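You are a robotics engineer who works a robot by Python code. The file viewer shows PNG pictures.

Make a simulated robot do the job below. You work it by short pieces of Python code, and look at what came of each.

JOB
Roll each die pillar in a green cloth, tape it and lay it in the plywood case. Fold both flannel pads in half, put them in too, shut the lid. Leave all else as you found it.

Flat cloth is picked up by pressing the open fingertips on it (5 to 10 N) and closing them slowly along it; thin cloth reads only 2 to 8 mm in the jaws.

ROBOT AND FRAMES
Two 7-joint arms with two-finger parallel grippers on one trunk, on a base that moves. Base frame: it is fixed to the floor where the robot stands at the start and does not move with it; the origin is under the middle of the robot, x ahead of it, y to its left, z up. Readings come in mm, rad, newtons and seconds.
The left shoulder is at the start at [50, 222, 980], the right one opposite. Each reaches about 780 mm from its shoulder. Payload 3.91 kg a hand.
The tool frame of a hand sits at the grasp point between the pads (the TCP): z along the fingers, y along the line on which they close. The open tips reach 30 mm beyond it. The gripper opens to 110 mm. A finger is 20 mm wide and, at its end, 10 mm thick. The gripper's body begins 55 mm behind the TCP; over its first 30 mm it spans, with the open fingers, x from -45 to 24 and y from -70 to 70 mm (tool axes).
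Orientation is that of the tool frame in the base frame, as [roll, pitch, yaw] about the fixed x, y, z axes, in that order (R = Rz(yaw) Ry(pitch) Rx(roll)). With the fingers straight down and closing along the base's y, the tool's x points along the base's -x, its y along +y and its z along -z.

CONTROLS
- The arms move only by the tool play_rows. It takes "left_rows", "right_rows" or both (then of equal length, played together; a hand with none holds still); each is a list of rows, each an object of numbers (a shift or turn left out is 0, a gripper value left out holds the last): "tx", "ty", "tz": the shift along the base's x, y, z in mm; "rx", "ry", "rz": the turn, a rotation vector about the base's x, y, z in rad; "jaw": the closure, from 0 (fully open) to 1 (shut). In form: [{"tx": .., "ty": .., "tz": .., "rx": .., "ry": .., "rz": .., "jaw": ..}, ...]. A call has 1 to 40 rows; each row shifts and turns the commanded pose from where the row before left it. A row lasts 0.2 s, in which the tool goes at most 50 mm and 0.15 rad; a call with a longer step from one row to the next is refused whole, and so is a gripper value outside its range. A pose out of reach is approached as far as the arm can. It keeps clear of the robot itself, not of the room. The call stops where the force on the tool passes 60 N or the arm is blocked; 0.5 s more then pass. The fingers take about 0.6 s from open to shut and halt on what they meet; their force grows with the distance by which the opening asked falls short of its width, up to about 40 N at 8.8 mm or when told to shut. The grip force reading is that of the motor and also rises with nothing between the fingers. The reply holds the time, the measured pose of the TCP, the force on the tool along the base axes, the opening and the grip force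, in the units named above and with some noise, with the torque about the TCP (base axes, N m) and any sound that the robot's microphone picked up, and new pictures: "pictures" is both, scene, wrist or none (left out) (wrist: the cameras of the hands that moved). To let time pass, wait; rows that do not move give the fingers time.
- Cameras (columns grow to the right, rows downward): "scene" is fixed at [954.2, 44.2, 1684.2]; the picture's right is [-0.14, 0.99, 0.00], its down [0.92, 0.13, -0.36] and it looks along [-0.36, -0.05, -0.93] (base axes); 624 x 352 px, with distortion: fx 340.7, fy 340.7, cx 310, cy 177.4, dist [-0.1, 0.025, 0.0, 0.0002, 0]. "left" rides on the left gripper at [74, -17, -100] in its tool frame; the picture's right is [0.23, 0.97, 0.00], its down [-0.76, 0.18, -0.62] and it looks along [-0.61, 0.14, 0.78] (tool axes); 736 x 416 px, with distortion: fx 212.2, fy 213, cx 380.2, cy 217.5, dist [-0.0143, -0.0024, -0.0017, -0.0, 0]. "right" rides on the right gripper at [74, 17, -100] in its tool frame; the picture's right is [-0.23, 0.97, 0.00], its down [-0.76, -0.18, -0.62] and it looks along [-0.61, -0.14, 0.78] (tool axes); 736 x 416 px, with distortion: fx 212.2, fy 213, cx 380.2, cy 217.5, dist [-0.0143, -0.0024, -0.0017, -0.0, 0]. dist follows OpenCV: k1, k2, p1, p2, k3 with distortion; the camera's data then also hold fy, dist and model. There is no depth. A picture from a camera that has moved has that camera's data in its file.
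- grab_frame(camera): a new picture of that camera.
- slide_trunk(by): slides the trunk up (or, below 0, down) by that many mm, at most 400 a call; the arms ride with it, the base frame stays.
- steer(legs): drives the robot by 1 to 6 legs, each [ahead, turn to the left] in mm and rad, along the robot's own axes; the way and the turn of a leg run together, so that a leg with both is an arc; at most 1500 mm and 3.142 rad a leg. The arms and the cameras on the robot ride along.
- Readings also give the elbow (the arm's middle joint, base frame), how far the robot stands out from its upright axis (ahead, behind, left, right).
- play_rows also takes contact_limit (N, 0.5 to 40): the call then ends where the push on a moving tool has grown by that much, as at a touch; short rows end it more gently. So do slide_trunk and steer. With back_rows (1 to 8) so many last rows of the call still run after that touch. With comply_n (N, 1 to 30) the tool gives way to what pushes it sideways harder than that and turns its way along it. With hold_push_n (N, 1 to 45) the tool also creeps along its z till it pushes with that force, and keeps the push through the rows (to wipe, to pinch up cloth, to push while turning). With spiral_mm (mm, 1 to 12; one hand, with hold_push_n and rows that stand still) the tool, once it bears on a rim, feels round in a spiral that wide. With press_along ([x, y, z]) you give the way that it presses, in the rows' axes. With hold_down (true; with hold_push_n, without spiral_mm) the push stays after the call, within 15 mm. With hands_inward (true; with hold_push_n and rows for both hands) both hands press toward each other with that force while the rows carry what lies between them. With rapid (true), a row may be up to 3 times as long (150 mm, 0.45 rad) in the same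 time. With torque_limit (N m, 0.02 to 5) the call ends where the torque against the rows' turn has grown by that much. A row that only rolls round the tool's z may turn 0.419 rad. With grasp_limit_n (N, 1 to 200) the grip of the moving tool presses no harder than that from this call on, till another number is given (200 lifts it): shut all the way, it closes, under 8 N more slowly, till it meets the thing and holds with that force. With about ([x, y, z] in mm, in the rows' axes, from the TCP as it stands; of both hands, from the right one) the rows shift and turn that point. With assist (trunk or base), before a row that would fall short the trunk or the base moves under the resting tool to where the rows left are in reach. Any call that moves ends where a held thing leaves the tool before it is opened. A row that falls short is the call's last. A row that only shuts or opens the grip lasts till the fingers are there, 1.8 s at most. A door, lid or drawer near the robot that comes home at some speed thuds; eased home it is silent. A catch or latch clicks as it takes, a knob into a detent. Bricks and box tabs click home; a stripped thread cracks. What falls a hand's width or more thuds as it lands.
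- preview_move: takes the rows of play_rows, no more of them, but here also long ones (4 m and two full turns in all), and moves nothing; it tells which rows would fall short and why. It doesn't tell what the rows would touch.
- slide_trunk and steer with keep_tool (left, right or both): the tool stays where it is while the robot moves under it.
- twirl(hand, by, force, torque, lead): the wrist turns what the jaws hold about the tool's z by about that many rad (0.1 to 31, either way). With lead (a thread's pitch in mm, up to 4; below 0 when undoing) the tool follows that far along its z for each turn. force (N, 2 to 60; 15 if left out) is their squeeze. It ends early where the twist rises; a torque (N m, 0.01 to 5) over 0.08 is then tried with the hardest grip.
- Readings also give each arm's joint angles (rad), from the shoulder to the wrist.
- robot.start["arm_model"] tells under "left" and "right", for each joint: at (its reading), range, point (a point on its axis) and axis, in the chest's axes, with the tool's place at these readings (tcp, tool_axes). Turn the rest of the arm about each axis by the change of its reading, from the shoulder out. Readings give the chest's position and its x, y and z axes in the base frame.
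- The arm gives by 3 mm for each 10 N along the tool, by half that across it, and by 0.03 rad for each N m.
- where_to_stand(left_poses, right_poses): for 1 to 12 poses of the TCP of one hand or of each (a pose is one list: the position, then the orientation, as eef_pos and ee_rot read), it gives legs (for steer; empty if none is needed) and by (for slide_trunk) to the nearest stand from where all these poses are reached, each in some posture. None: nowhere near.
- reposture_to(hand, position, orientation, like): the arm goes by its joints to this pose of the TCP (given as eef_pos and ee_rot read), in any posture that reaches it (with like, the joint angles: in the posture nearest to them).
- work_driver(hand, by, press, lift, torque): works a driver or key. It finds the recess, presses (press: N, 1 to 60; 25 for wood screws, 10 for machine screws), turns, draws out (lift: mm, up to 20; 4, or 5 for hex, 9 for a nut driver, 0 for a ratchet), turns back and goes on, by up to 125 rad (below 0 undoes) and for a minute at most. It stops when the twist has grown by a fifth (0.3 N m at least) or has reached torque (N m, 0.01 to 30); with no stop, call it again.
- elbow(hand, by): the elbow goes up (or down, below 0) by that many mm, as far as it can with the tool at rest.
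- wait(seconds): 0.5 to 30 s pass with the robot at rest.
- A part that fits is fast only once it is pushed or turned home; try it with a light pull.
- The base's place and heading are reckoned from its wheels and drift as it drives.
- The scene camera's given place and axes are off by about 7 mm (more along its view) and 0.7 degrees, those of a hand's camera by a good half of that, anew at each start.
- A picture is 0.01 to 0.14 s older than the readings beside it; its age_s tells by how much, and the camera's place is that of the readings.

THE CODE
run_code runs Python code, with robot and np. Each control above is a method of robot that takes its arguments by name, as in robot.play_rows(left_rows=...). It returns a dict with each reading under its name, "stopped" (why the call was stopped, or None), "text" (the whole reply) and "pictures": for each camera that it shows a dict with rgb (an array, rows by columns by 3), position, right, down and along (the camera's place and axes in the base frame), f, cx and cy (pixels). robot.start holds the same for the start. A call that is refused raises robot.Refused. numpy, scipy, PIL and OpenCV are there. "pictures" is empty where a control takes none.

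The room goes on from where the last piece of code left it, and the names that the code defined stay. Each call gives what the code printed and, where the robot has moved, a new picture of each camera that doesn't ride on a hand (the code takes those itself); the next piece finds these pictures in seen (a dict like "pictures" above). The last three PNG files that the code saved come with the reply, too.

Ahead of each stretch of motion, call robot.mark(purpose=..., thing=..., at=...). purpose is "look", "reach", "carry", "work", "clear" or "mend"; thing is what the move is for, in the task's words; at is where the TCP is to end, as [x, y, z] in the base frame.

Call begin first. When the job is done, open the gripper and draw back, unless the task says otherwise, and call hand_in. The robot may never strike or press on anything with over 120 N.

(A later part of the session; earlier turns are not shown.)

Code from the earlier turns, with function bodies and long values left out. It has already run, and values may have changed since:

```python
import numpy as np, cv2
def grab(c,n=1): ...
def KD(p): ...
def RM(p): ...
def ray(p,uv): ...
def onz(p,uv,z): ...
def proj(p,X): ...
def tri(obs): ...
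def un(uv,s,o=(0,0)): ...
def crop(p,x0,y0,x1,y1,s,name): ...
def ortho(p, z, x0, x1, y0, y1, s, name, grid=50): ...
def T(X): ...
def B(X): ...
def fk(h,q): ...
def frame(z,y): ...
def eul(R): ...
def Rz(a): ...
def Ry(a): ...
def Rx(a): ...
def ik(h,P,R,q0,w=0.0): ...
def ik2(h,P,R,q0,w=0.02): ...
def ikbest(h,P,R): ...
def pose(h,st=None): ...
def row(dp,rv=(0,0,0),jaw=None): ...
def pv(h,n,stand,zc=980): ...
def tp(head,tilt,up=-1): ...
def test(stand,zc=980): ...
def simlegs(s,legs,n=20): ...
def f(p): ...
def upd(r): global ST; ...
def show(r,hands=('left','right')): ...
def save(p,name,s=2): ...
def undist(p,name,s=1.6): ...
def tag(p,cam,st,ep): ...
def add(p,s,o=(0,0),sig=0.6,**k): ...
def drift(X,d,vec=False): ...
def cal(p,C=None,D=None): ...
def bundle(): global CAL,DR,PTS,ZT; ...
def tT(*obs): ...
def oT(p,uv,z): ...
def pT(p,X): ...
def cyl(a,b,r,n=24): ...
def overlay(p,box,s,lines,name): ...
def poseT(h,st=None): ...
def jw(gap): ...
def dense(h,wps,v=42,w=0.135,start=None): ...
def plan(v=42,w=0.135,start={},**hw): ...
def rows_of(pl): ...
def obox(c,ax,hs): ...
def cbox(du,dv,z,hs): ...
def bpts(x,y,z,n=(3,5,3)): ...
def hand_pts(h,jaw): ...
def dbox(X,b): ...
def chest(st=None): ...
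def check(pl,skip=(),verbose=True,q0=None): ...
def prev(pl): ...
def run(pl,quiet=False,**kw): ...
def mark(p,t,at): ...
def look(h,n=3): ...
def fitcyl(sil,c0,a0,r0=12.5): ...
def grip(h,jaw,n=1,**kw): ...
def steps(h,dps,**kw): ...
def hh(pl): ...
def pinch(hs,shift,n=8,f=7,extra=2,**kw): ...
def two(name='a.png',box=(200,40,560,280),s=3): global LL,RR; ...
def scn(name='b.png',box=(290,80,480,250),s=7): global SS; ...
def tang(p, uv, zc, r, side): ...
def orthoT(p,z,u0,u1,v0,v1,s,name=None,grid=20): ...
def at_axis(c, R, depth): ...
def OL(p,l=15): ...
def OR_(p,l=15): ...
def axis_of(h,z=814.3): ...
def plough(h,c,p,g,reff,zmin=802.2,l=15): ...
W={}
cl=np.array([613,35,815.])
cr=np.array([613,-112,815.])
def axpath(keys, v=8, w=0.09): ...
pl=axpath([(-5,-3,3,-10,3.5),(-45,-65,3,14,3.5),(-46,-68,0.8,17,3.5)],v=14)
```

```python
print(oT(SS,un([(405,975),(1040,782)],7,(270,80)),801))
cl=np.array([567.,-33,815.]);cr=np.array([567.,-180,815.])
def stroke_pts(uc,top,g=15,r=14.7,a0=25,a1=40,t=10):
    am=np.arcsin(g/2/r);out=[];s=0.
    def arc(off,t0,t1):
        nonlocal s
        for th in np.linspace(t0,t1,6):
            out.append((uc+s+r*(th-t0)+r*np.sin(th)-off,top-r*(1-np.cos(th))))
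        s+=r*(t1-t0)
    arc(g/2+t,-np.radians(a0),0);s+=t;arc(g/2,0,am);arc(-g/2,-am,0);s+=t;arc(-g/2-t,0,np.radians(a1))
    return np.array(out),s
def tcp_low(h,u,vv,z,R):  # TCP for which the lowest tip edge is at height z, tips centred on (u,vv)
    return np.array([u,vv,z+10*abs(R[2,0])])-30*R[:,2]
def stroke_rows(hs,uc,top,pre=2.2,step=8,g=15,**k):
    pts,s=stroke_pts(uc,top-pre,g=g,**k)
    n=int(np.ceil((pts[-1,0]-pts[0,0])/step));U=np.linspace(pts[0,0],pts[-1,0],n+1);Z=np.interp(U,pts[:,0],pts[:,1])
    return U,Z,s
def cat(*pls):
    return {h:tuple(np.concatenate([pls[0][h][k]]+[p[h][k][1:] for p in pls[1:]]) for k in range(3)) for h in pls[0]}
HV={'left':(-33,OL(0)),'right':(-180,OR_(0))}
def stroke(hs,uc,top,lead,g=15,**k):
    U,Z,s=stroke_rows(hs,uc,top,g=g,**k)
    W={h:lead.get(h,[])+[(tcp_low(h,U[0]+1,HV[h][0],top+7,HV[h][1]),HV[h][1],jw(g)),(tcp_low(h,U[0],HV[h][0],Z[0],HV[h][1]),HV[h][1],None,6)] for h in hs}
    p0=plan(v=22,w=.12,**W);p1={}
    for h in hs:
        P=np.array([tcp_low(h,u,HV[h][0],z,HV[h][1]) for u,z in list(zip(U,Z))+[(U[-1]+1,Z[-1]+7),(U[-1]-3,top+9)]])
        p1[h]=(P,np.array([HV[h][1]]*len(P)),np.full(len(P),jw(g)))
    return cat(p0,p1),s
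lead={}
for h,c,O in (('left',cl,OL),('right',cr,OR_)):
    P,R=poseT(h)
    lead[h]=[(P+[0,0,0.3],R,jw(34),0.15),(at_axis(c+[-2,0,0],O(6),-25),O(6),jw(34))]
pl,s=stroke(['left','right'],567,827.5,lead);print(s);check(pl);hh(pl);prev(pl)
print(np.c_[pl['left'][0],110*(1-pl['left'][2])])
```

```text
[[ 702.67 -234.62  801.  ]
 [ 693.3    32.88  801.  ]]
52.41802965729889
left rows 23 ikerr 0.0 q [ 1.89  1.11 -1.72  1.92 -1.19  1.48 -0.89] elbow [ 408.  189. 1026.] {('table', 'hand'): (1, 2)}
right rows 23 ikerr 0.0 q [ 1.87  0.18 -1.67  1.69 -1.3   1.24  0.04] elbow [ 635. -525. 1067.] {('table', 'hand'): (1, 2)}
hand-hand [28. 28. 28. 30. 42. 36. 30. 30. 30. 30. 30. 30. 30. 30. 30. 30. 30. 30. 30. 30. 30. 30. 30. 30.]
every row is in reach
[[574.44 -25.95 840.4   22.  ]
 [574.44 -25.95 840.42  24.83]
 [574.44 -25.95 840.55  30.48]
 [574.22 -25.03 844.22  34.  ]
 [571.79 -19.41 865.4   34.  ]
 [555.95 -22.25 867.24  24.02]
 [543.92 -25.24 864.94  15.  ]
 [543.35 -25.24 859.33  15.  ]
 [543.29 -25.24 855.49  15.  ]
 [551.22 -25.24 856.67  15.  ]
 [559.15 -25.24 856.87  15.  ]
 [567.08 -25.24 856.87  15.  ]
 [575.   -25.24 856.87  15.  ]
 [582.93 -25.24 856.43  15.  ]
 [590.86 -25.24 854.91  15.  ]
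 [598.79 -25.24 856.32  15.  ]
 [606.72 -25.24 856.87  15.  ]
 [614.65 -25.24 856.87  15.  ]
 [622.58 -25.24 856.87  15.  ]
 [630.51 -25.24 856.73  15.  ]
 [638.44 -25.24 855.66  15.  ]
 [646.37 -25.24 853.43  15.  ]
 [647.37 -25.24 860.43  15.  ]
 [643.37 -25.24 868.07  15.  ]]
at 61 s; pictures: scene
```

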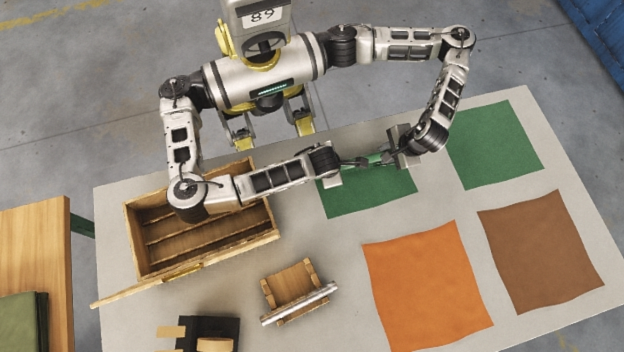

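```python
mark('work','roll the pillar in the green cloth',pl['left'][0][-1])
r=grip(['left','right'],jw(33))
lead={h:[(at_axis(c+[-2,0,0],O(6),-25),O(6),jw(33),12)] for h,c,O in (('left',cl,OL),('right',cr,OR_))}
pl,s=stroke(['left','right'],567,827.5,lead)
r=run(pl)
two('c.png',box=(250,0,520,240),s=3.5);scn(box=(270,80,460,250))
```

```text
stopped: None t 61.7
left T [574.5 -25.9 840.4] z [-0.28 -0.26 -0.92] y [-0.96  0.    0.29] F [1.9 0.7 0.8] gap 33.2 gf 0.2 q [1.847, 1.166, -1.782, 2.002, -1.065, 1.611, -0.819] el [ 396.  195. 1015.]
right T [ 574.5 -186.3  840.3] z [-0.28  0.25 -0.93] y [ 0.96 -0.   -0.29] F [ 1.2  1.  -0.3] gap 33.6 gf 0.1 q [1.744, 0.173, -1.637, 1.758, -1.143, 1.215, 0.105] el [ 643. -522. 1032.]
stopped: None t 66.6
left T [643.6 -25.4 867.8] z [ 0.   -0.26 -0.96] y [-1. -0. -0.] F [ 0.6  0.7 -0.4] gap 15.0 gf 0.1 q [1.897, 1.115, -1.73, 1.916, -1.187, 1.48, -0.894] el [ 407.  189. 1025.]
right T [ 643.2 -188.3  867.6] z [ 0.    0.26 -0.96] y [ 1. -0.  0.] F [ 0.6 -0.  -0.4] gap 14.3 gf 0.0 q [1.88, 0.18, -1.674, 1.696, -1.286, 1.227, 0.038] el [ 634. -526. 1069.]
  err [ 0.2 -0.1 -0.3] 0.28
  err [-0.1 -0.5 -0.5] 0.16
at 67 s; pictures: scene, c.png, b.png
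```

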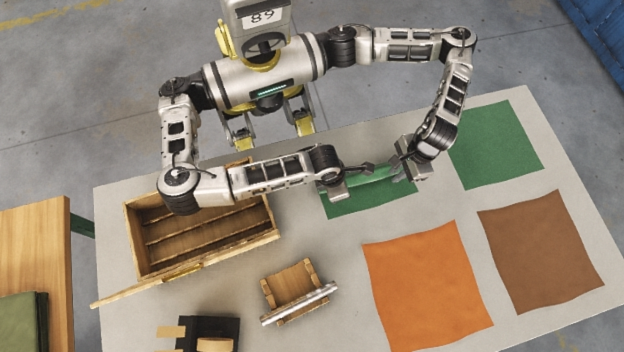

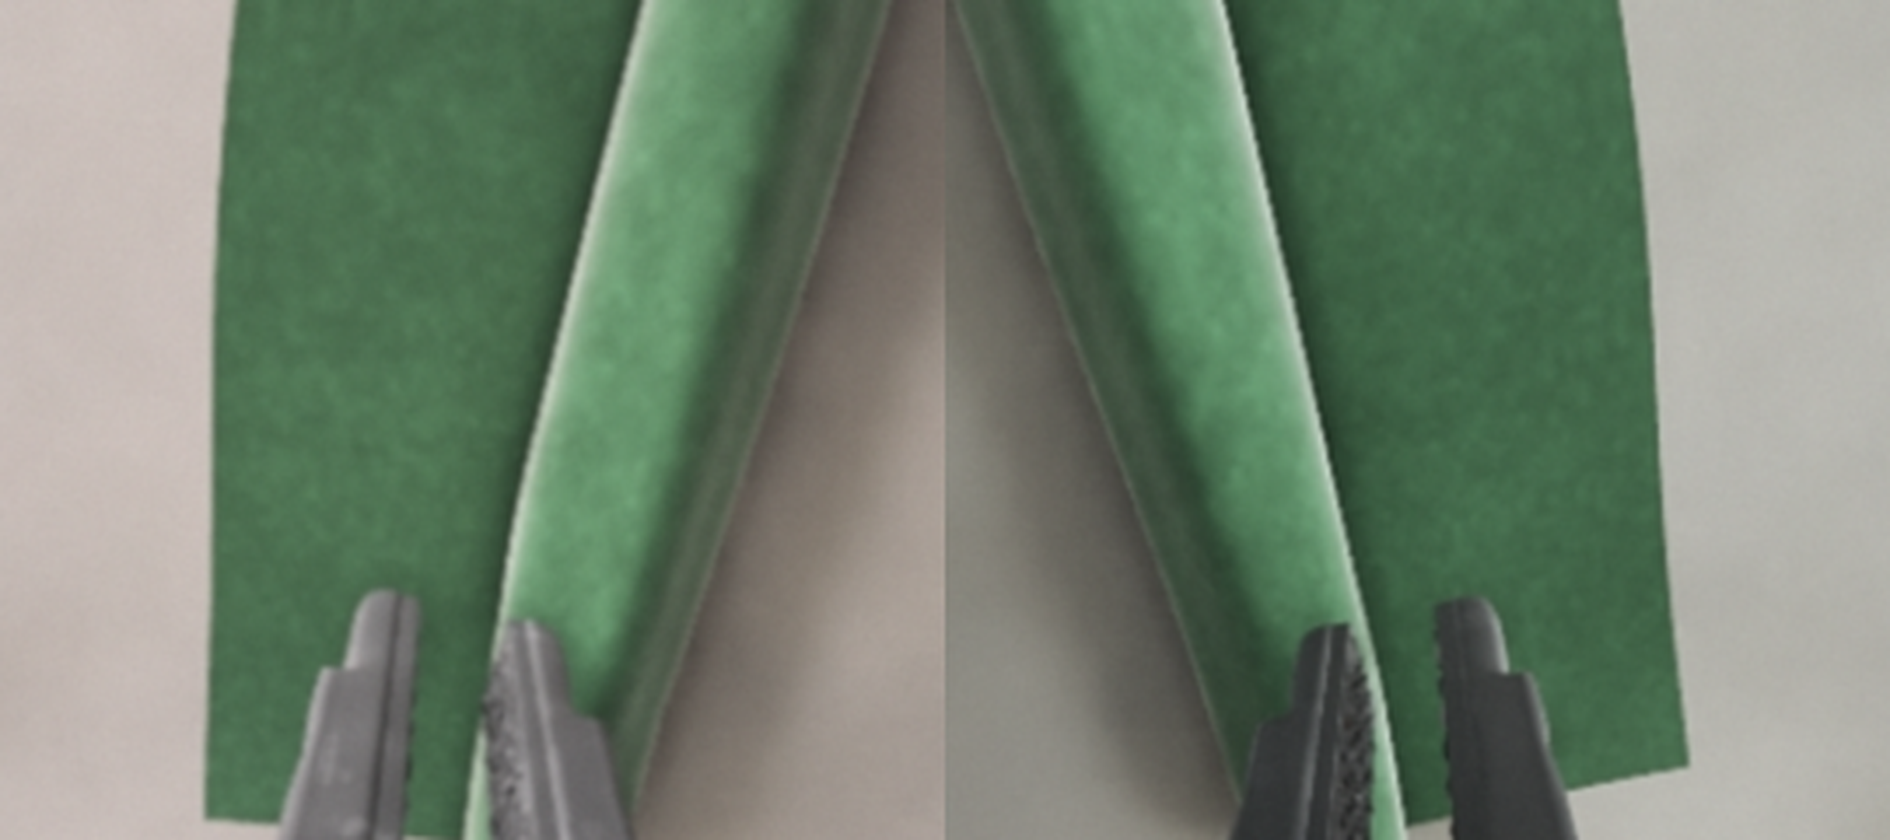

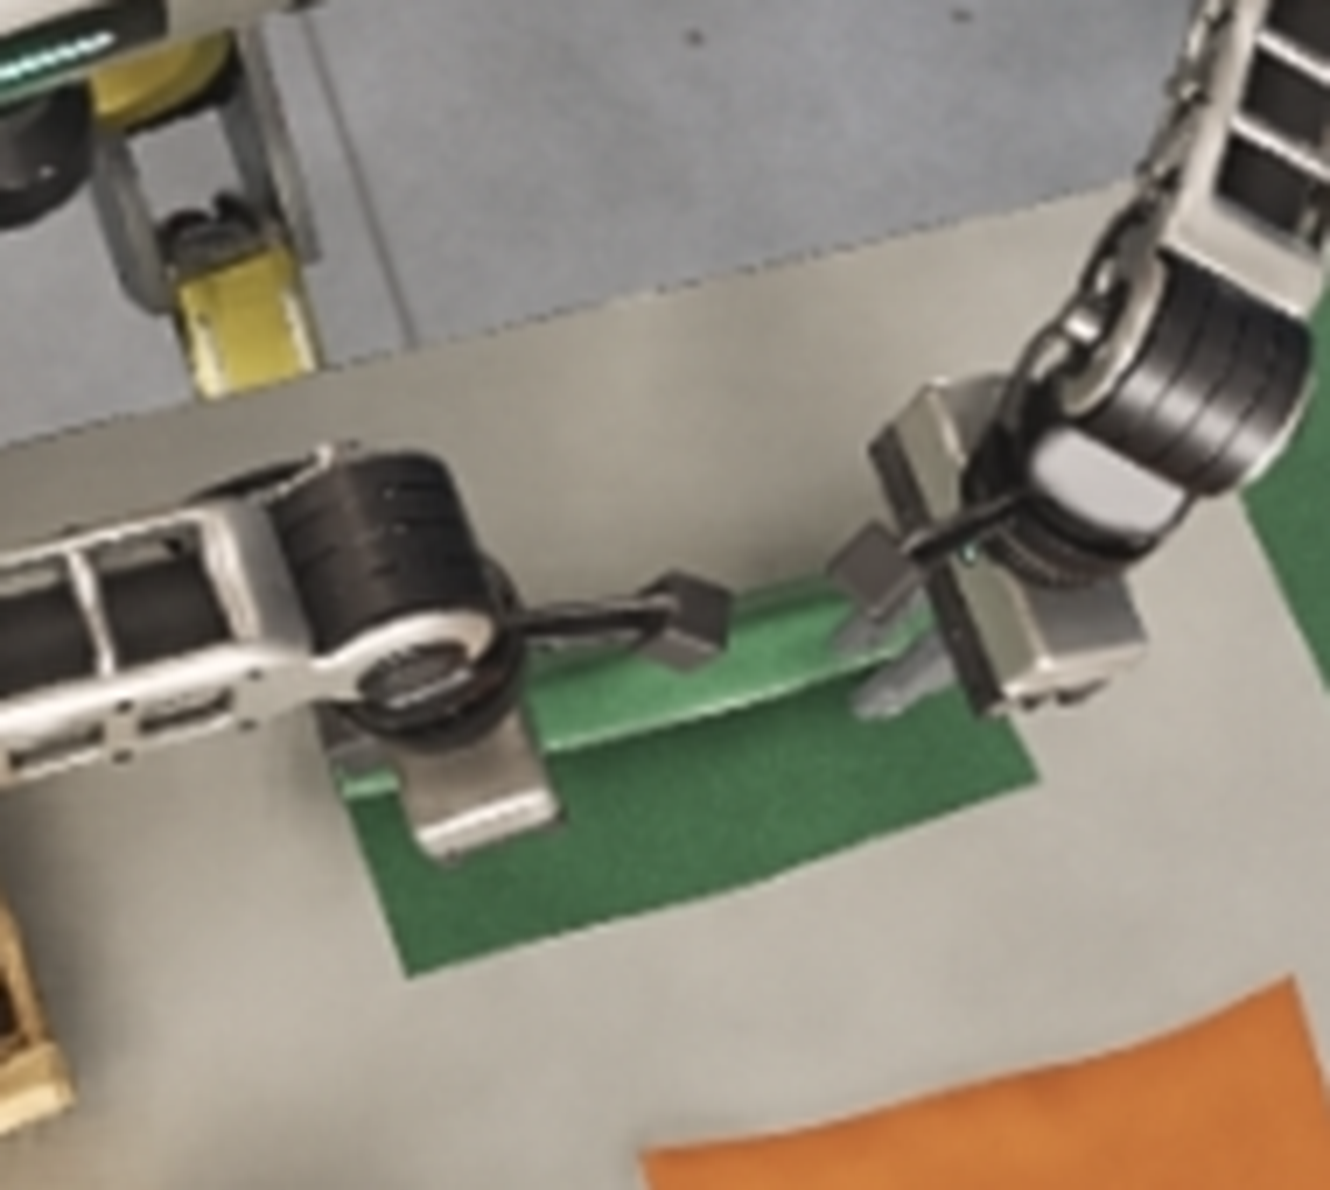

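```python
o=(250,0)
for uv in [(642,2),(545,400),(490,650)]: print('L front',tang(LL,un(uv,3.5,o),815,14.7,-1))
for uv in [(1223,2),(1315,400),(1370,650)]: print('R front',tang(RR,un((uv[0]-945,uv[1]),3.5,o),815,14.7,-1))
for uv in [(890,2),(765,400),(680,680)]: print('L rear',tang(LL,un(uv,3.5,o),815,14.7,1))
for uv in [(950,2),(1100,400),(1200,680)]: print('R rear',tang(RR,un((uv[0]-945,uv[1]),3.5,o),815,14.7,1))
print(oT(LL,un([(236,2),(212,400),(205,818)],3.5,o),801),oT(RR,un([(1618-945,2),(1655-945,400),(1690-945,765)],3.5,o),801))
```

```text
L front [ 619.4 -143.6]
L front [619.4 -80.8]
L front [618.  -28.8]
R front [619.6 -68.6]
R front [ 619.4 -131.9]
R front [ 618.5 -184.2]
L rear [ 607.8 -154.9]
L rear [606.1 -91. ]
L rear [603.4 -31. ]
R rear [603.3 -56.5]
R rear [ 606.7 -122.2]
R rear [ 608.2 -183.3]
[[ 703.96 -131.97  801.  ]
 [ 701.63  -66.    801.  ]
 [ 694.19   34.41  801.  ]] [[ 703.2   -79.17  801.  ]
 [ 703.83 -146.47  801.  ]
 [ 705.6  -233.39  801.  ]]
at 67 s; pictures: none, as the robot has not moved
```

```python
pl,s=stroke(['left','right'],619,829,{},r=15.2);print(s);check(pl)
mark('work','roll the pillar in the green cloth',pl['left'][0][-1])
r=run(pl)
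two('c.png',box=(250,0,520,240),s=3.5);scn(box=(270,80,460,250))
```

```text
52.93081771907484
left rows 21 ikerr 0.0 q [ 1.87  0.96 -1.73  1.68 -1.18  1.49 -0.98] elbow [ 447.  168. 1031.] {('table', 'hand'): (21, 19)}
right rows 21 ikerr 0.0 q [ 1.84  0.16 -1.67  1.49 -1.26  1.28 -0.15] elbow [ 637. -519. 1058.] {('lid', 'arm'): (32, 19), ('table', 'hand'): (21, 19)}
stopped: None t 71.2
left T [696.1 -25.4 870.5] z [-0.01 -0.26 -0.97] y [-1.    0.    0.01] F [ 1.2 -1.4  0.7] gap 15.0 gf 0.1 q [1.864, 0.96, -1.726, 1.679, -1.176, 1.494, -0.977] el [ 448.  168. 1031.]
right T [ 696.  -187.4  870.5] z [ 0.    0.26 -0.96] y [ 1. -0.  0.] F [ 1.5  0.2 -0.9] gap 14.3 gf 0.1 q [1.847, 0.159, -1.677, 1.491, -1.257, 1.274, -0.147] el [ 636. -519. 1059.]
  err [-0.1 -0.1  0.9] 0.31
  err [-0.2  0.4  0.9] 0.16
at 71 s; pictures: scene, c.png, b.png
```

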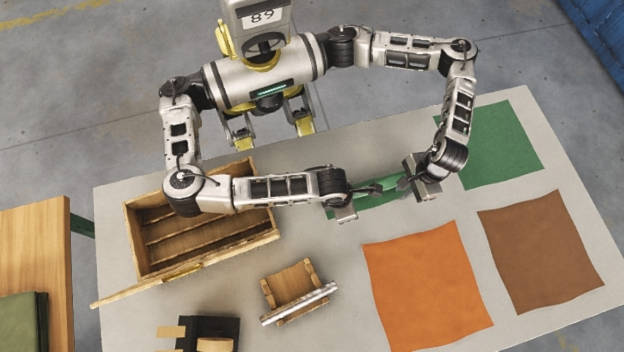

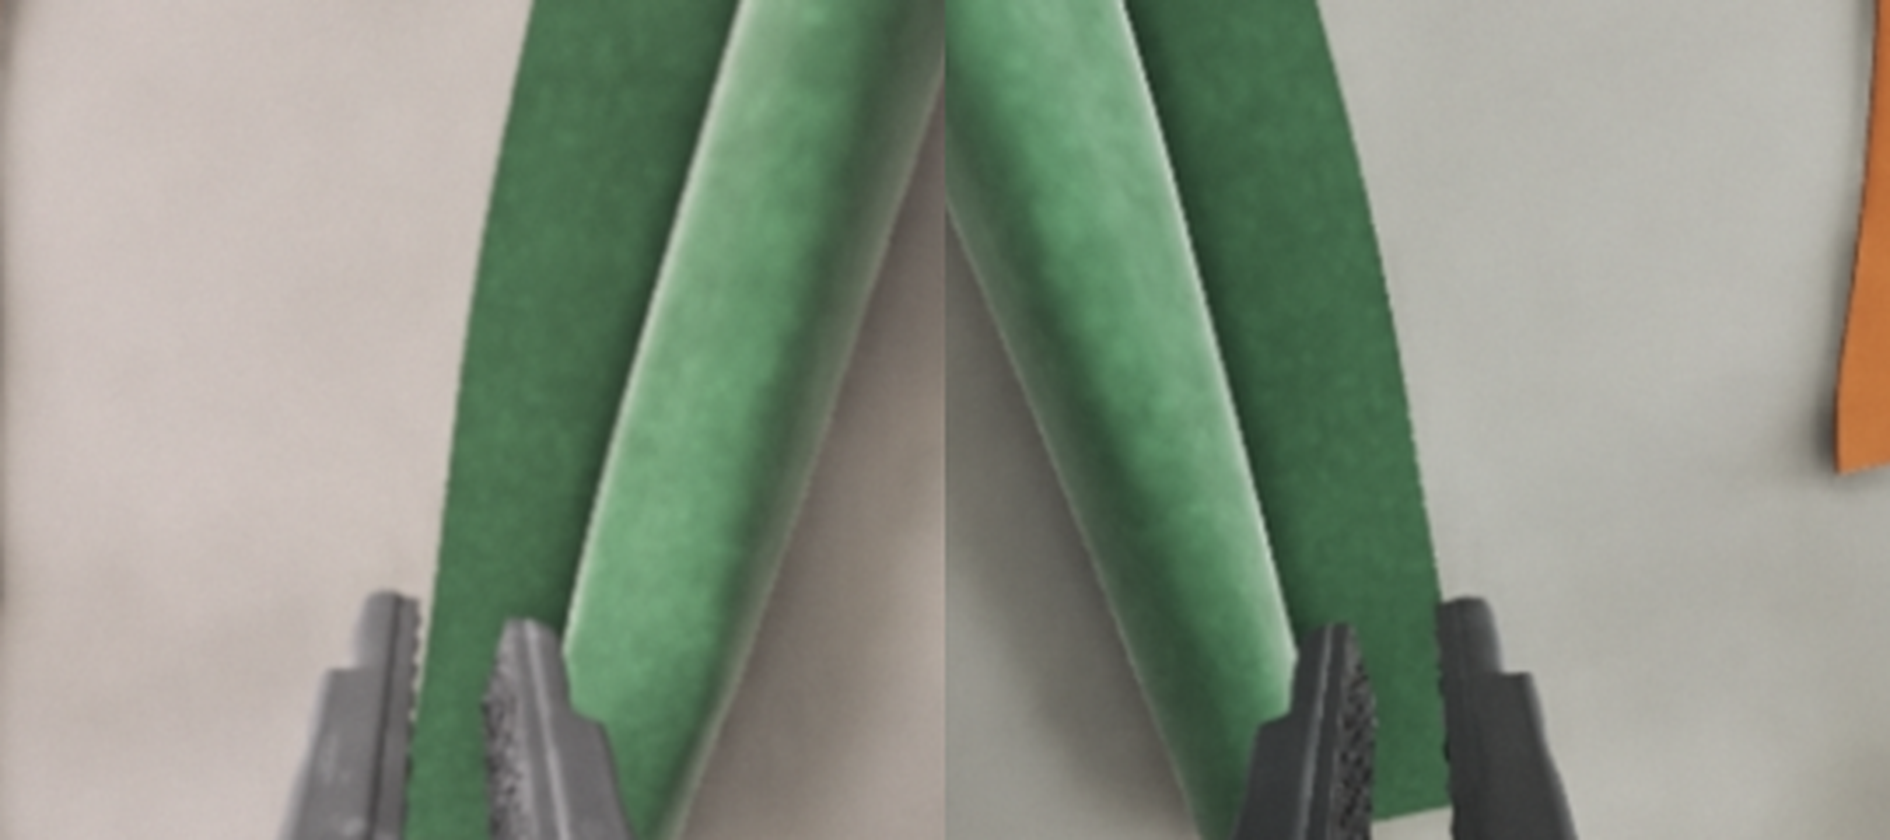

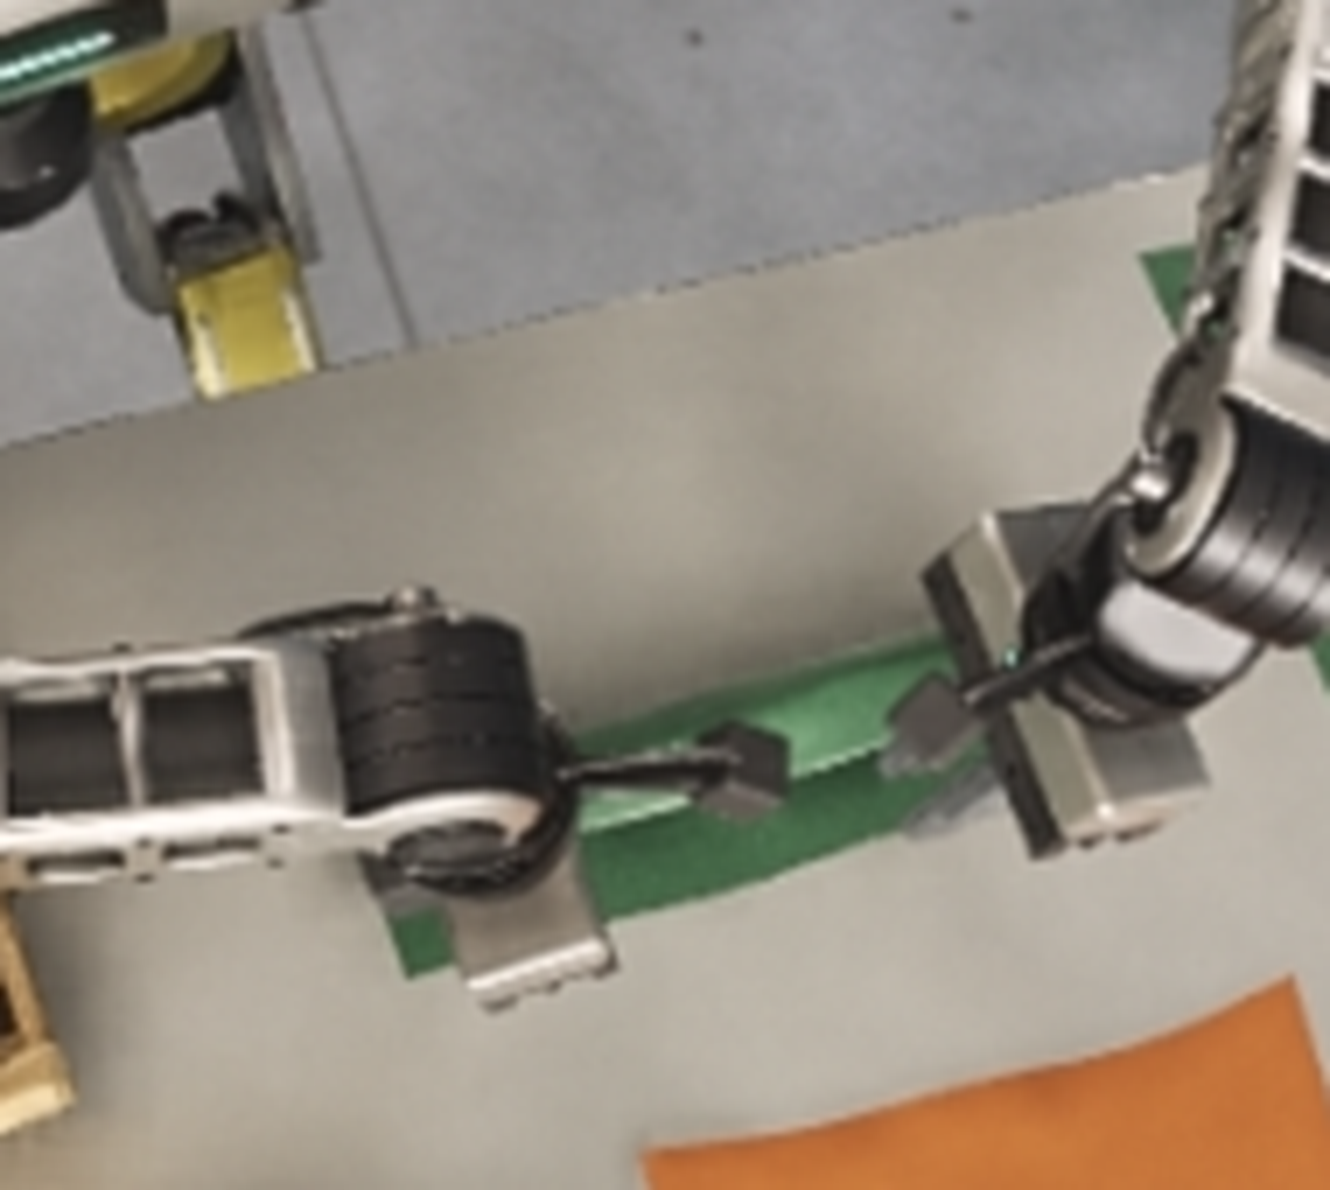

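```python
def meas(Lf,Rf,Lr,Rr,s=3.5,o=(250,0),w=945,zc=815.5,r=15.2):
    print('front',[tang(LL,un(uv,s,o),zc,r,-1).tolist() for uv in Lf],[tang(RR,un((uv[0]-w,uv[1]),s,o),zc,r,-1).tolist() for uv in Rf])
    print('rear',[tang(LL,un(uv,s,o),zc,r,1).tolist() for uv in Lr],[tang(RR,un((uv[0]-w,uv[1]),s,o),zc,r,1).tolist() for uv in Rr])
meas([(742,2),(625,400),(565,640)],[(1123,2),(1232,400),(1295,640)],[(940,100),(830,420),(725,720)],[(950,210),(1050,450),(1150,720)])
```

```text
front [[653.4, -149.0], [654.4, -84.6], [652.5, -34.0]] [[653.8, -62.4], [654.0, -127.2], [653.5, -178.2]]
rear [[645.1, -145.8], [643.3, -91.0], [640.9, -22.9]] [[642.5, -83.3], [645.1, -127.8], [645.5, -190.3]]
at 71 s; pictures: none, as the robot has not moved
```

```python
def sub(pl,a,b): return {h:tuple(x[a:b+1] for x in v) for h,v in pl.items()}
pl,s=stroke(['left','right'],653.5,829,{},r=15.2,pre=3.5,a0=20);check(pl)
n=len(pl['left'][0])-1
mark('work','roll the pillar in the green cloth',pl['left'][0][-1])
r=run(sub(pl,0,n-5))
two('a.png',box=(250,0,520,240),s=3.5)
r=run(sub(pl,n-5,n))
two('c.png',box=(250,0,520,240),s=3.5);scn(box=(270,100,460,270))
```

```text
left rows 21 ikerr 0.0 q [ 1.84  0.87 -1.73  1.52 -1.17  1.5  -1.04] elbow [ 471.  152. 1033.] {('table', 'hand'): (20, 19)}
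right rows 21 ikerr 0.0 q [ 1.82  0.13 -1.68  1.34 -1.25  1.3  -0.26] elbow [ 638. -511. 1052.] {('lid', 'arm'): (13, 19), ('table', 'hand'): (20, 19)}
stopped: None t 74.8
left T [708.6 -25.1 857. ] z [ 0.   -0.26 -0.97] y [-1. -0. -0.] F [ 0.3 -0.5  1.4] gap 15.0 gf 0.0 q [1.831, 0.934, -1.737, 1.635, -1.196, 1.463, -1.004] el [ 456.  163. 1027.]
right T [ 708.9 -187.6  859.2] z [-0.    0.26 -0.97] y [ 1. -0. -0.] F [0.8 1.5 4.5] gap 14.3 gf 0.1 q [1.824, 0.148, -1.696, 1.44, -1.258, 1.264, -0.192] el [ 638. -516. 1053.]
  err [-0.4  0.1 -0.1] 0.17
  err [-0.   0.1  2.1] 0.22
stopped: None t 76.3
left T [729.2 -24.2 869. ] z [ 0.   -0.26 -0.97] y [-1. -0. -0.] F [1.  0.1 0.6] gap 15.0 gf 0.0 q [1.857, 0.867, -1.751, 1.524, -1.166, 1.485, -1.047] el [ 470.  152. 1035.]
right T [ 728.9 -187.   869.1] z [-0.    0.25 -0.97] y [ 1.  0. -0.] F [ 1.   1.1 -0.7] gap 14.3 gf 0.0 q [1.824, 0.126, -1.682, 1.34, -1.239, 1.306, -0.265] el [ 637. -509. 1053.]
  err [-0.2  1.  -0.6] 0.26
  err [-0.5  0.8 -0.5] 0.29
at 76 s; pictures: scene, a.png, c.png, b.png
```

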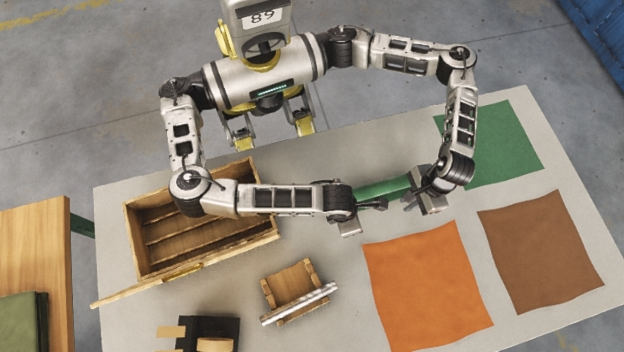

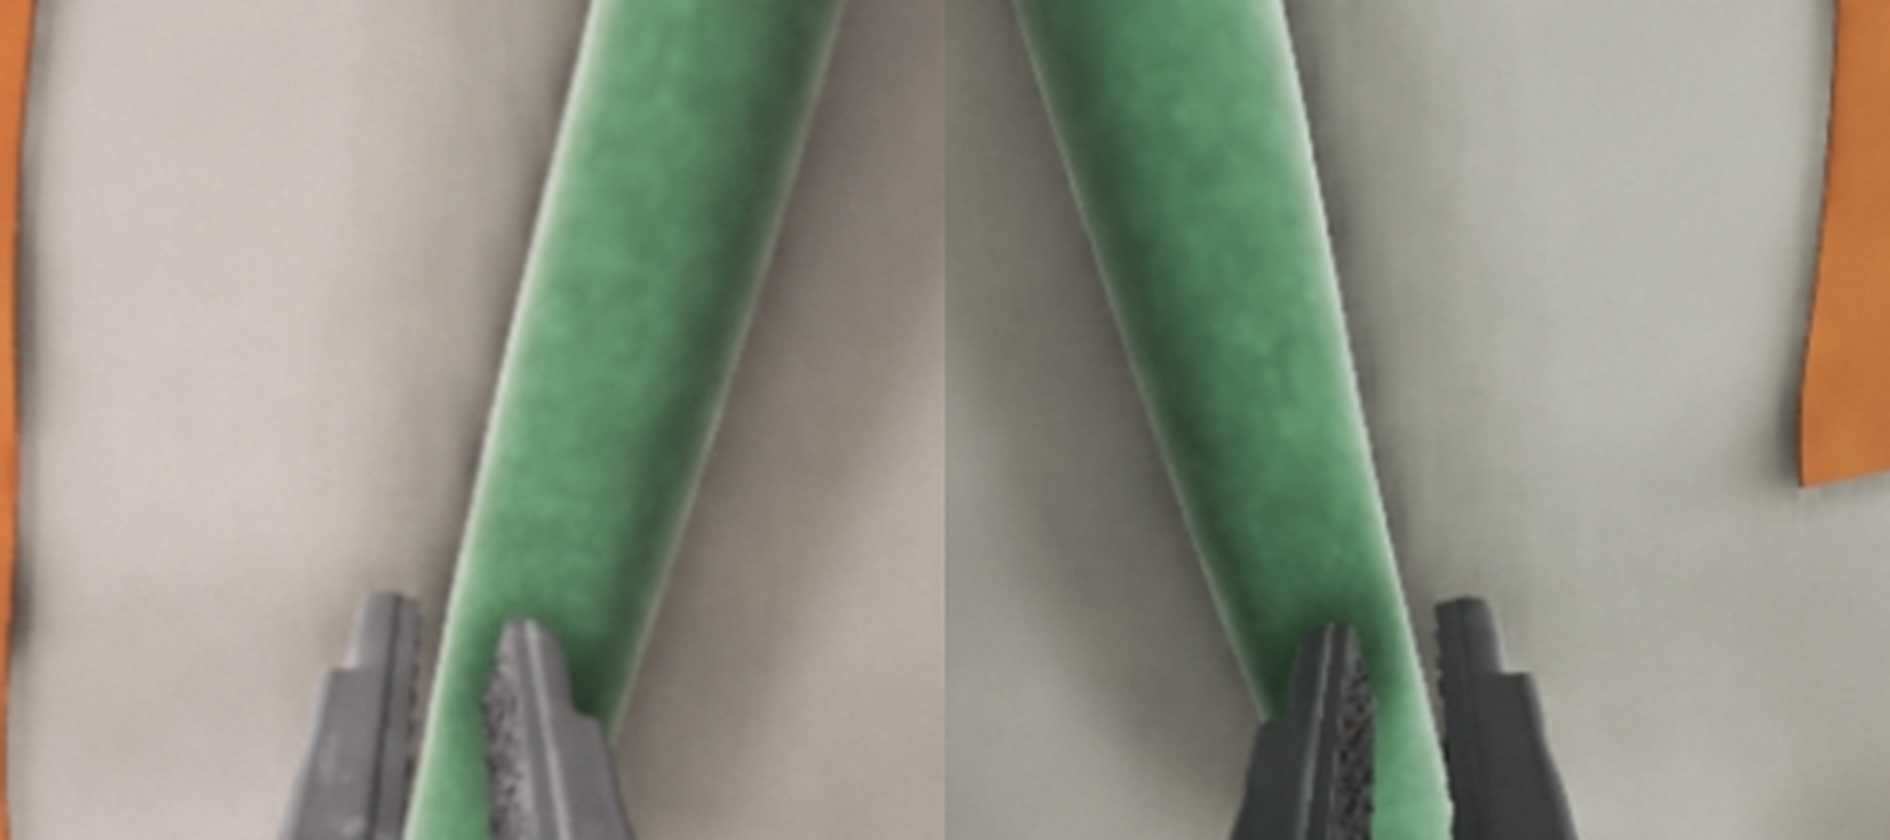

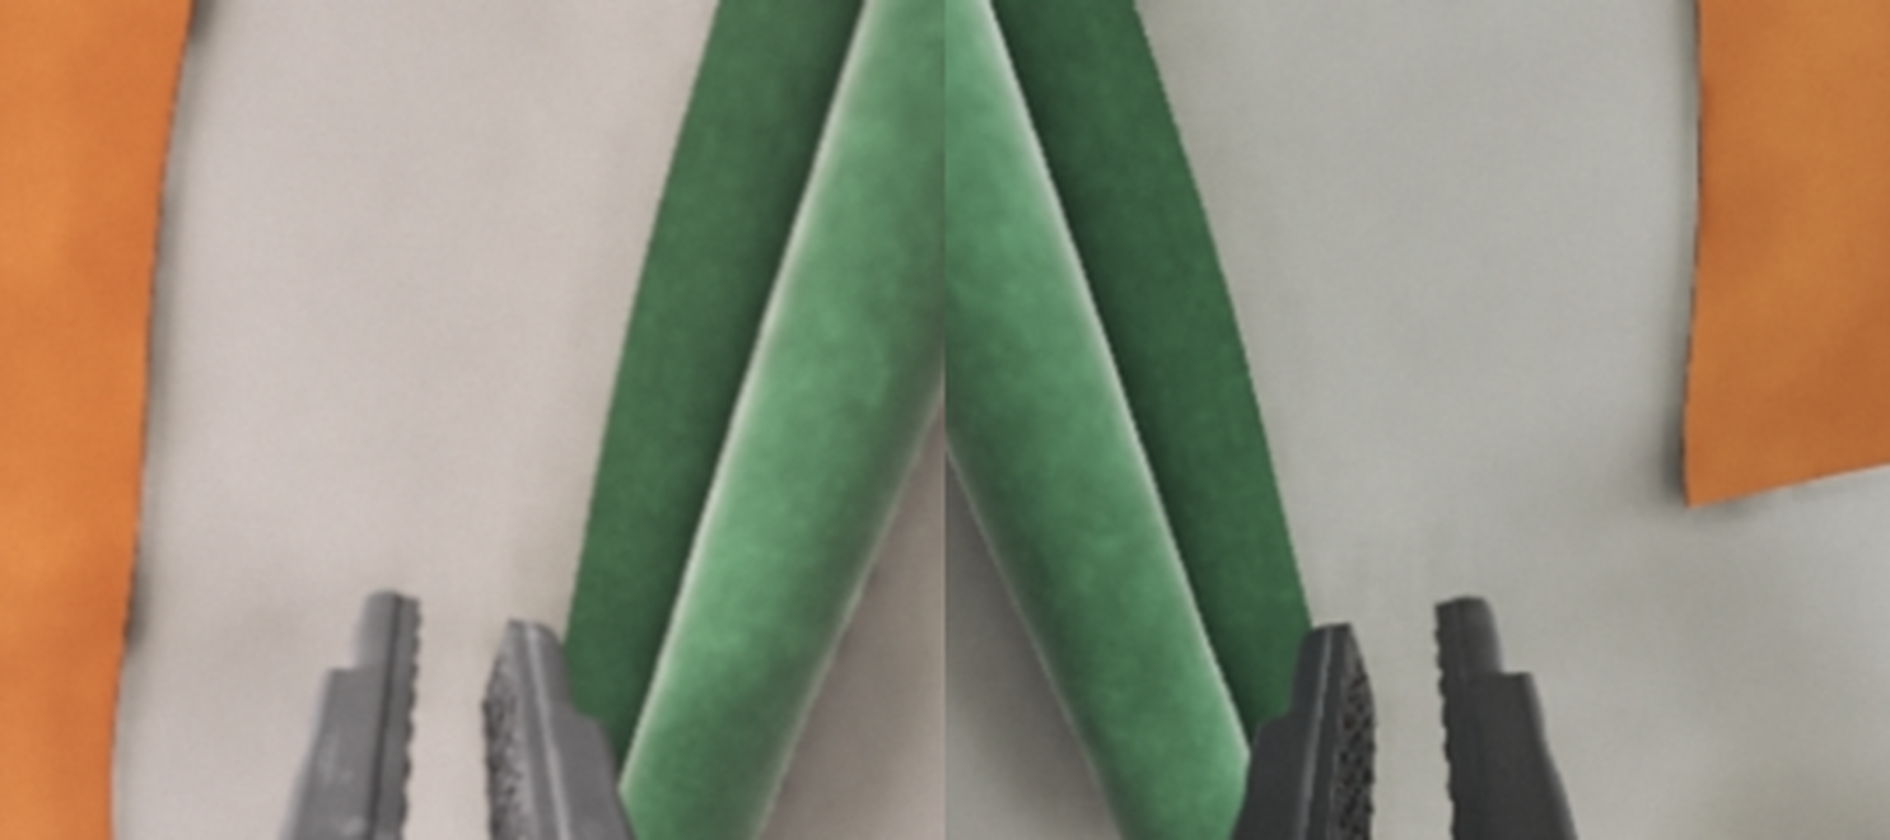

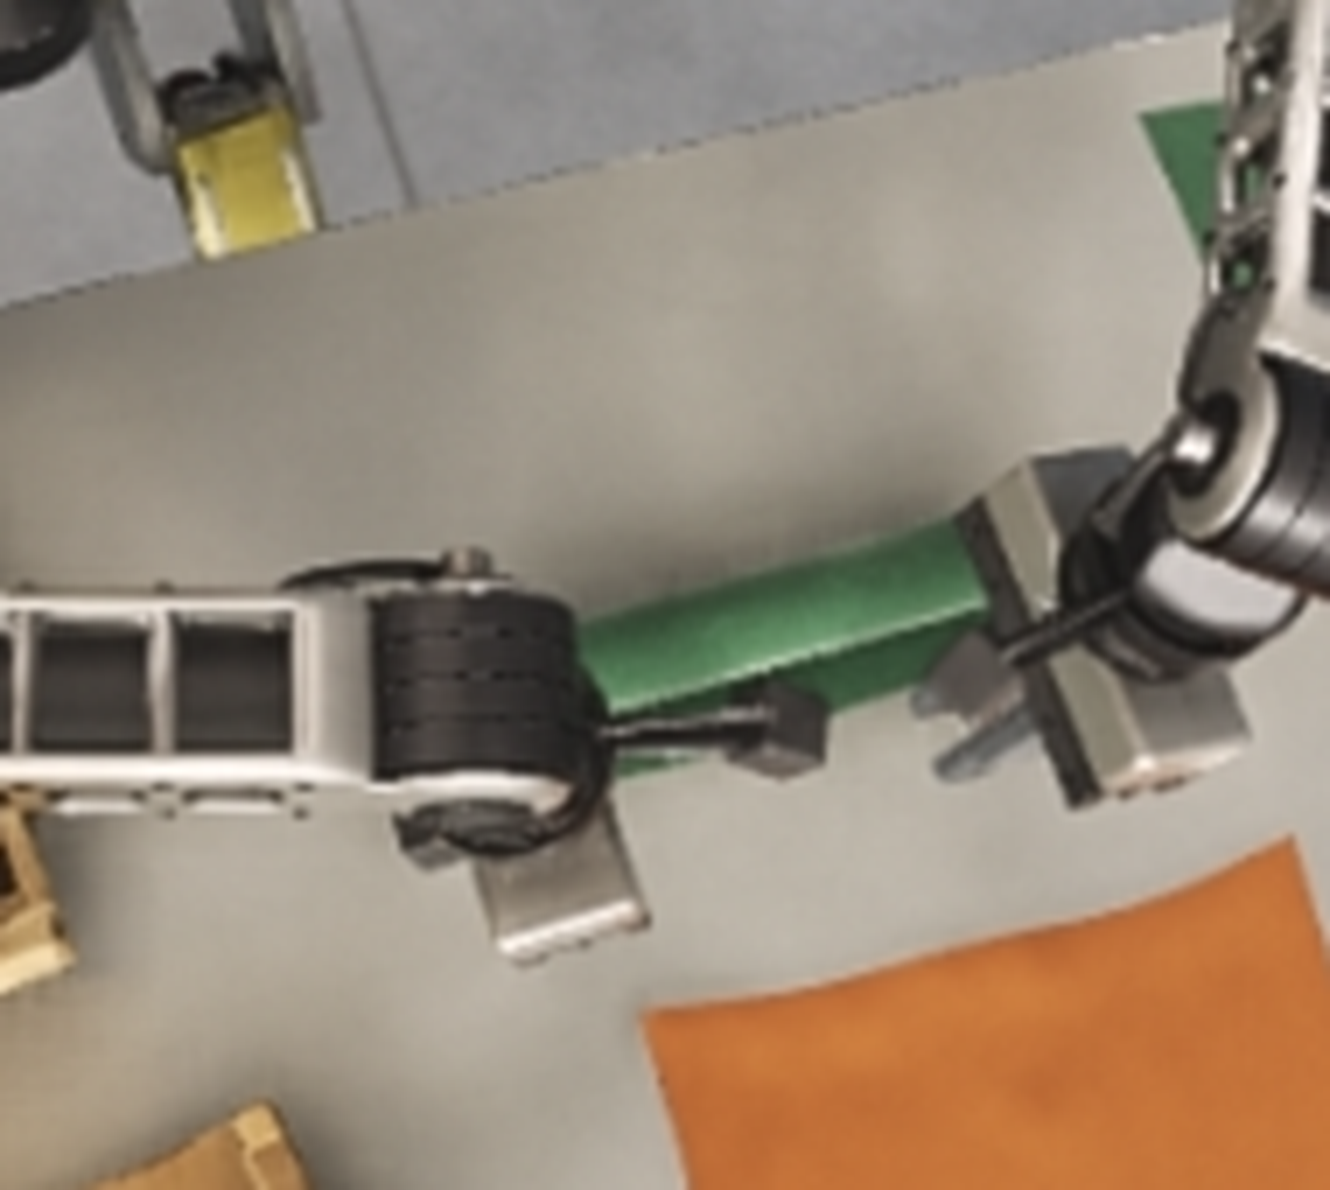

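```python
meas([(866,2),(730,400),(635,750)],[(992,2),(1120,400),(1240,730)],[(940,425),(850,610),(765,820)],[(950,440),(1035,620),(1120,830)])
print(oT(LL,un([(718,2),(615,350),(570,600)],3.5,(250,0)),801))
save(LL,'a.png');save(RR,'b.png')
```

```text
front [[665.5, -152.8], [666.4, -88.3], [660.8, -10.4]] [[663.5, -57.4], [663.7, -122.2], [666.8, -196.8]]
rear [[654.8, -94.3], [657.0, -53.8], [655.3, 1.6]] [[658.8, -121.3], [661.3, -161.3], [661.0, -217.7]]
[[ 703.79 -152.85  801.  ]
 [ 705.36  -93.37  801.  ]
 [ 699.78  -39.86  801.  ]]
at 76 s; pictures: a.png, b.png
```

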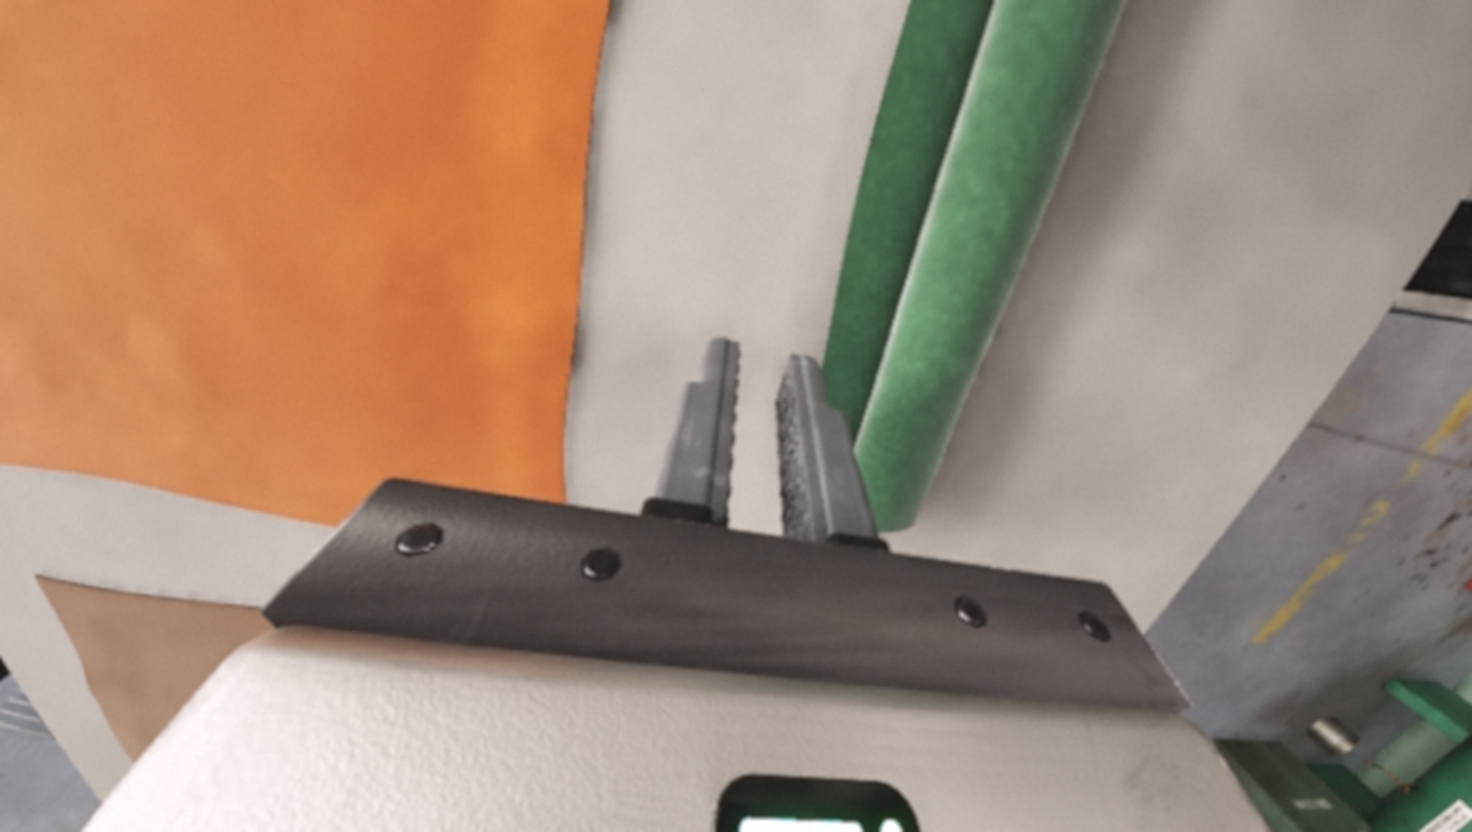

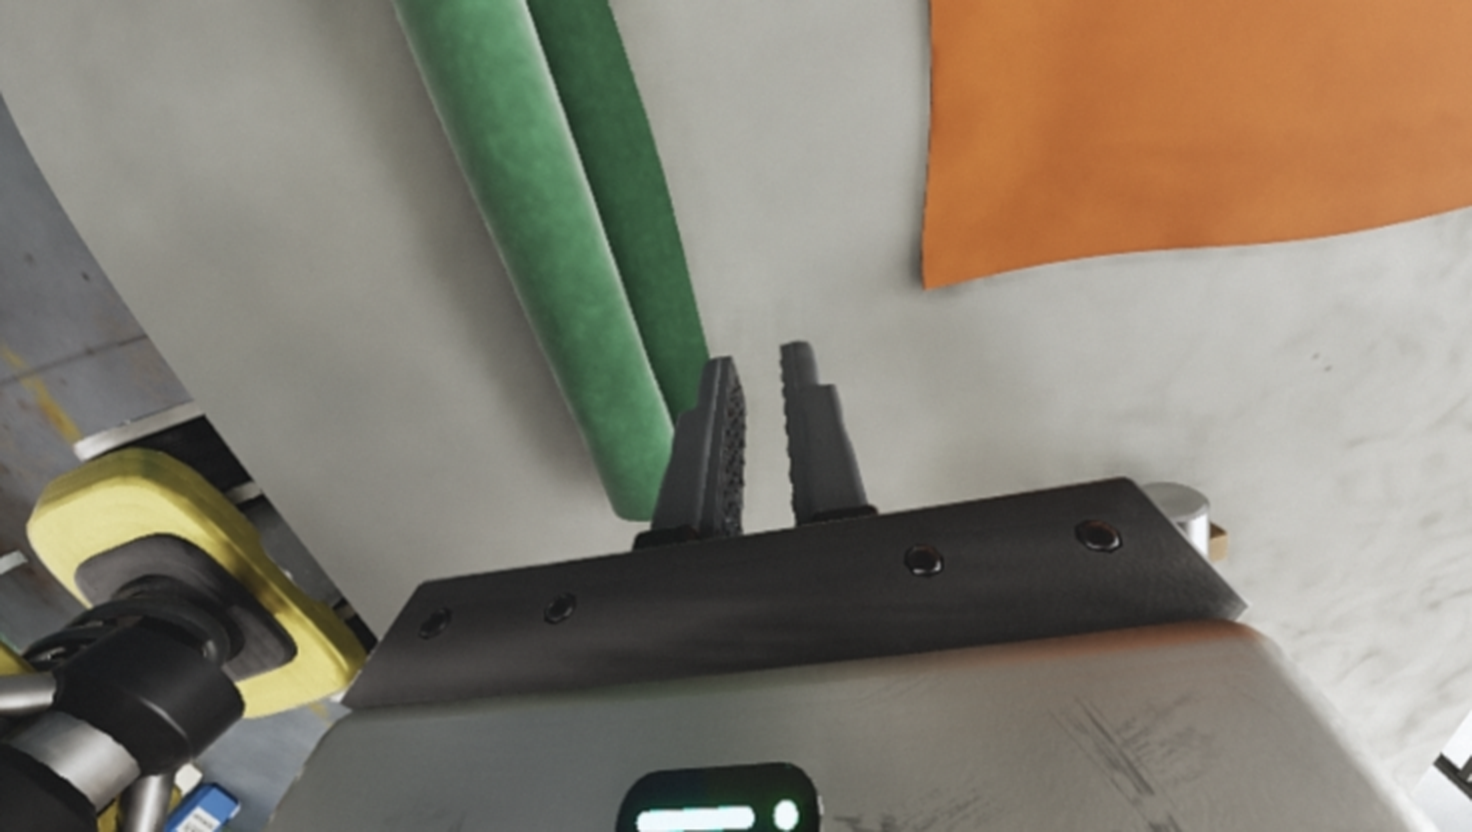

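```python
def stroke1(h,uc,vv,R,top,pre=3.,g=15,r=15.2,a0=22,exit='flat',smax=None,lead=[],step=9):
    pts,s=stroke_pts(uc,top-pre,g=g,r=r,a0=a0,a1=42)
    pts[-6:,1]=top-pre
    if exit=='hold': pts=pts[:-5]
    U1=pts[-1,0] if smax is None else smax
    n=int(np.ceil((U1-pts[0,0])/step));U=np.linspace(pts[0,0],U1,n+1);Z=np.interp(U,pts[:,0],pts[:,1])
    p0=plan(v=26,w=.12,**{h:lead+[(tcp_low(h,U[0]+1,vv,top+9,R),R,jw(g)),(tcp_low(h,U[0],vv,Z[0],R),R,None,7)]})
    P=np.array([tcp_low(h,u,vv,z,R) for u,z in zip(U,Z)])
    return cat(p0,{h:(P,np.array([R]*len(P)),np.full(len(P),jw(g)))}),s
def stretch(p,n):
    P,R,J=p;m=len(P)-1
    if m>=n: return p
    return (np.concatenate([P,np.repeat(P[-1:],n-m,0)]),np.concatenate([R,np.repeat(R[-1:],n-m,0)]),np.concatenate([J,np.repeat(J[-1:],n-m)]))
def both(a,b):
    n=max(len(v[0]) for v in list(a.values())+list(b.values()))-1
    return {h:stretch(v,n) for h,v in {**a,**b}.items()}
plL,s=stroke1('left',663,-62,OL(0),828.5);print(s)
plR=plan(v=26,right=[([665,-255,935],OR_(0,8),jw(30))])
pl=both(plL,plR);check(pl);hh(pl)
mark('work','roll the pillar in the green cloth',pl['left'][0][-1])
r=run(pl)
two('c.png',box=(250,0,520,240),s=3.5);scn(box=(270,100,460,270))
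```

```text
52.6655276727717
left rows 19 ikerr 0.0 q [ 1.83  0.78 -1.75  1.49 -1.17  1.44 -1.01] elbow [ 491.  136. 1033.] {('table', 'hand'): (22, 7)}
right rows 19 ikerr 0.0 q [ 2.01  0.31 -1.63  1.66 -1.13  1.47 -0.1 ] elbow [ 618. -566. 1103.] {('lid', 'arm'): (19, 0), ('table', 'hand'): (36, 0)}
hand-hand [30. 31. 36. 39. 49. 63. 71. 73. 72. 72. 72. 73. 72. 73. 72. 72. 73. 75. 78. 82.]
stopped: None t 80.6
left T [743.5 -54.9 856.7] z [-0.   -0.26 -0.97] y [-1. -0.  0.] F [ 0.6 -0.2  1. ] gap 15.0 gf 0.0 q [1.812, 0.778, -1.735, 1.489, -1.182, 1.45, -1.0] el [ 492.  135. 1031.]
right T [ 665.1 -255.3  934.8] z [-0.    0.14 -0.99] y [ 1.  0. -0.] F [0.9 1.1 0.1] gap 28.3 gf 0.0 q [2.016, 0.309, -1.634, 1.662, -1.122, 1.468, -0.106] el [ 617. -566. 1104.]
  err [ 0.1 -0.7 -0.4] 0.15
  err [ 0.1 -0.3 -0.2] 0.22
at 81 s; pictures: scene, c.png, b.png
```

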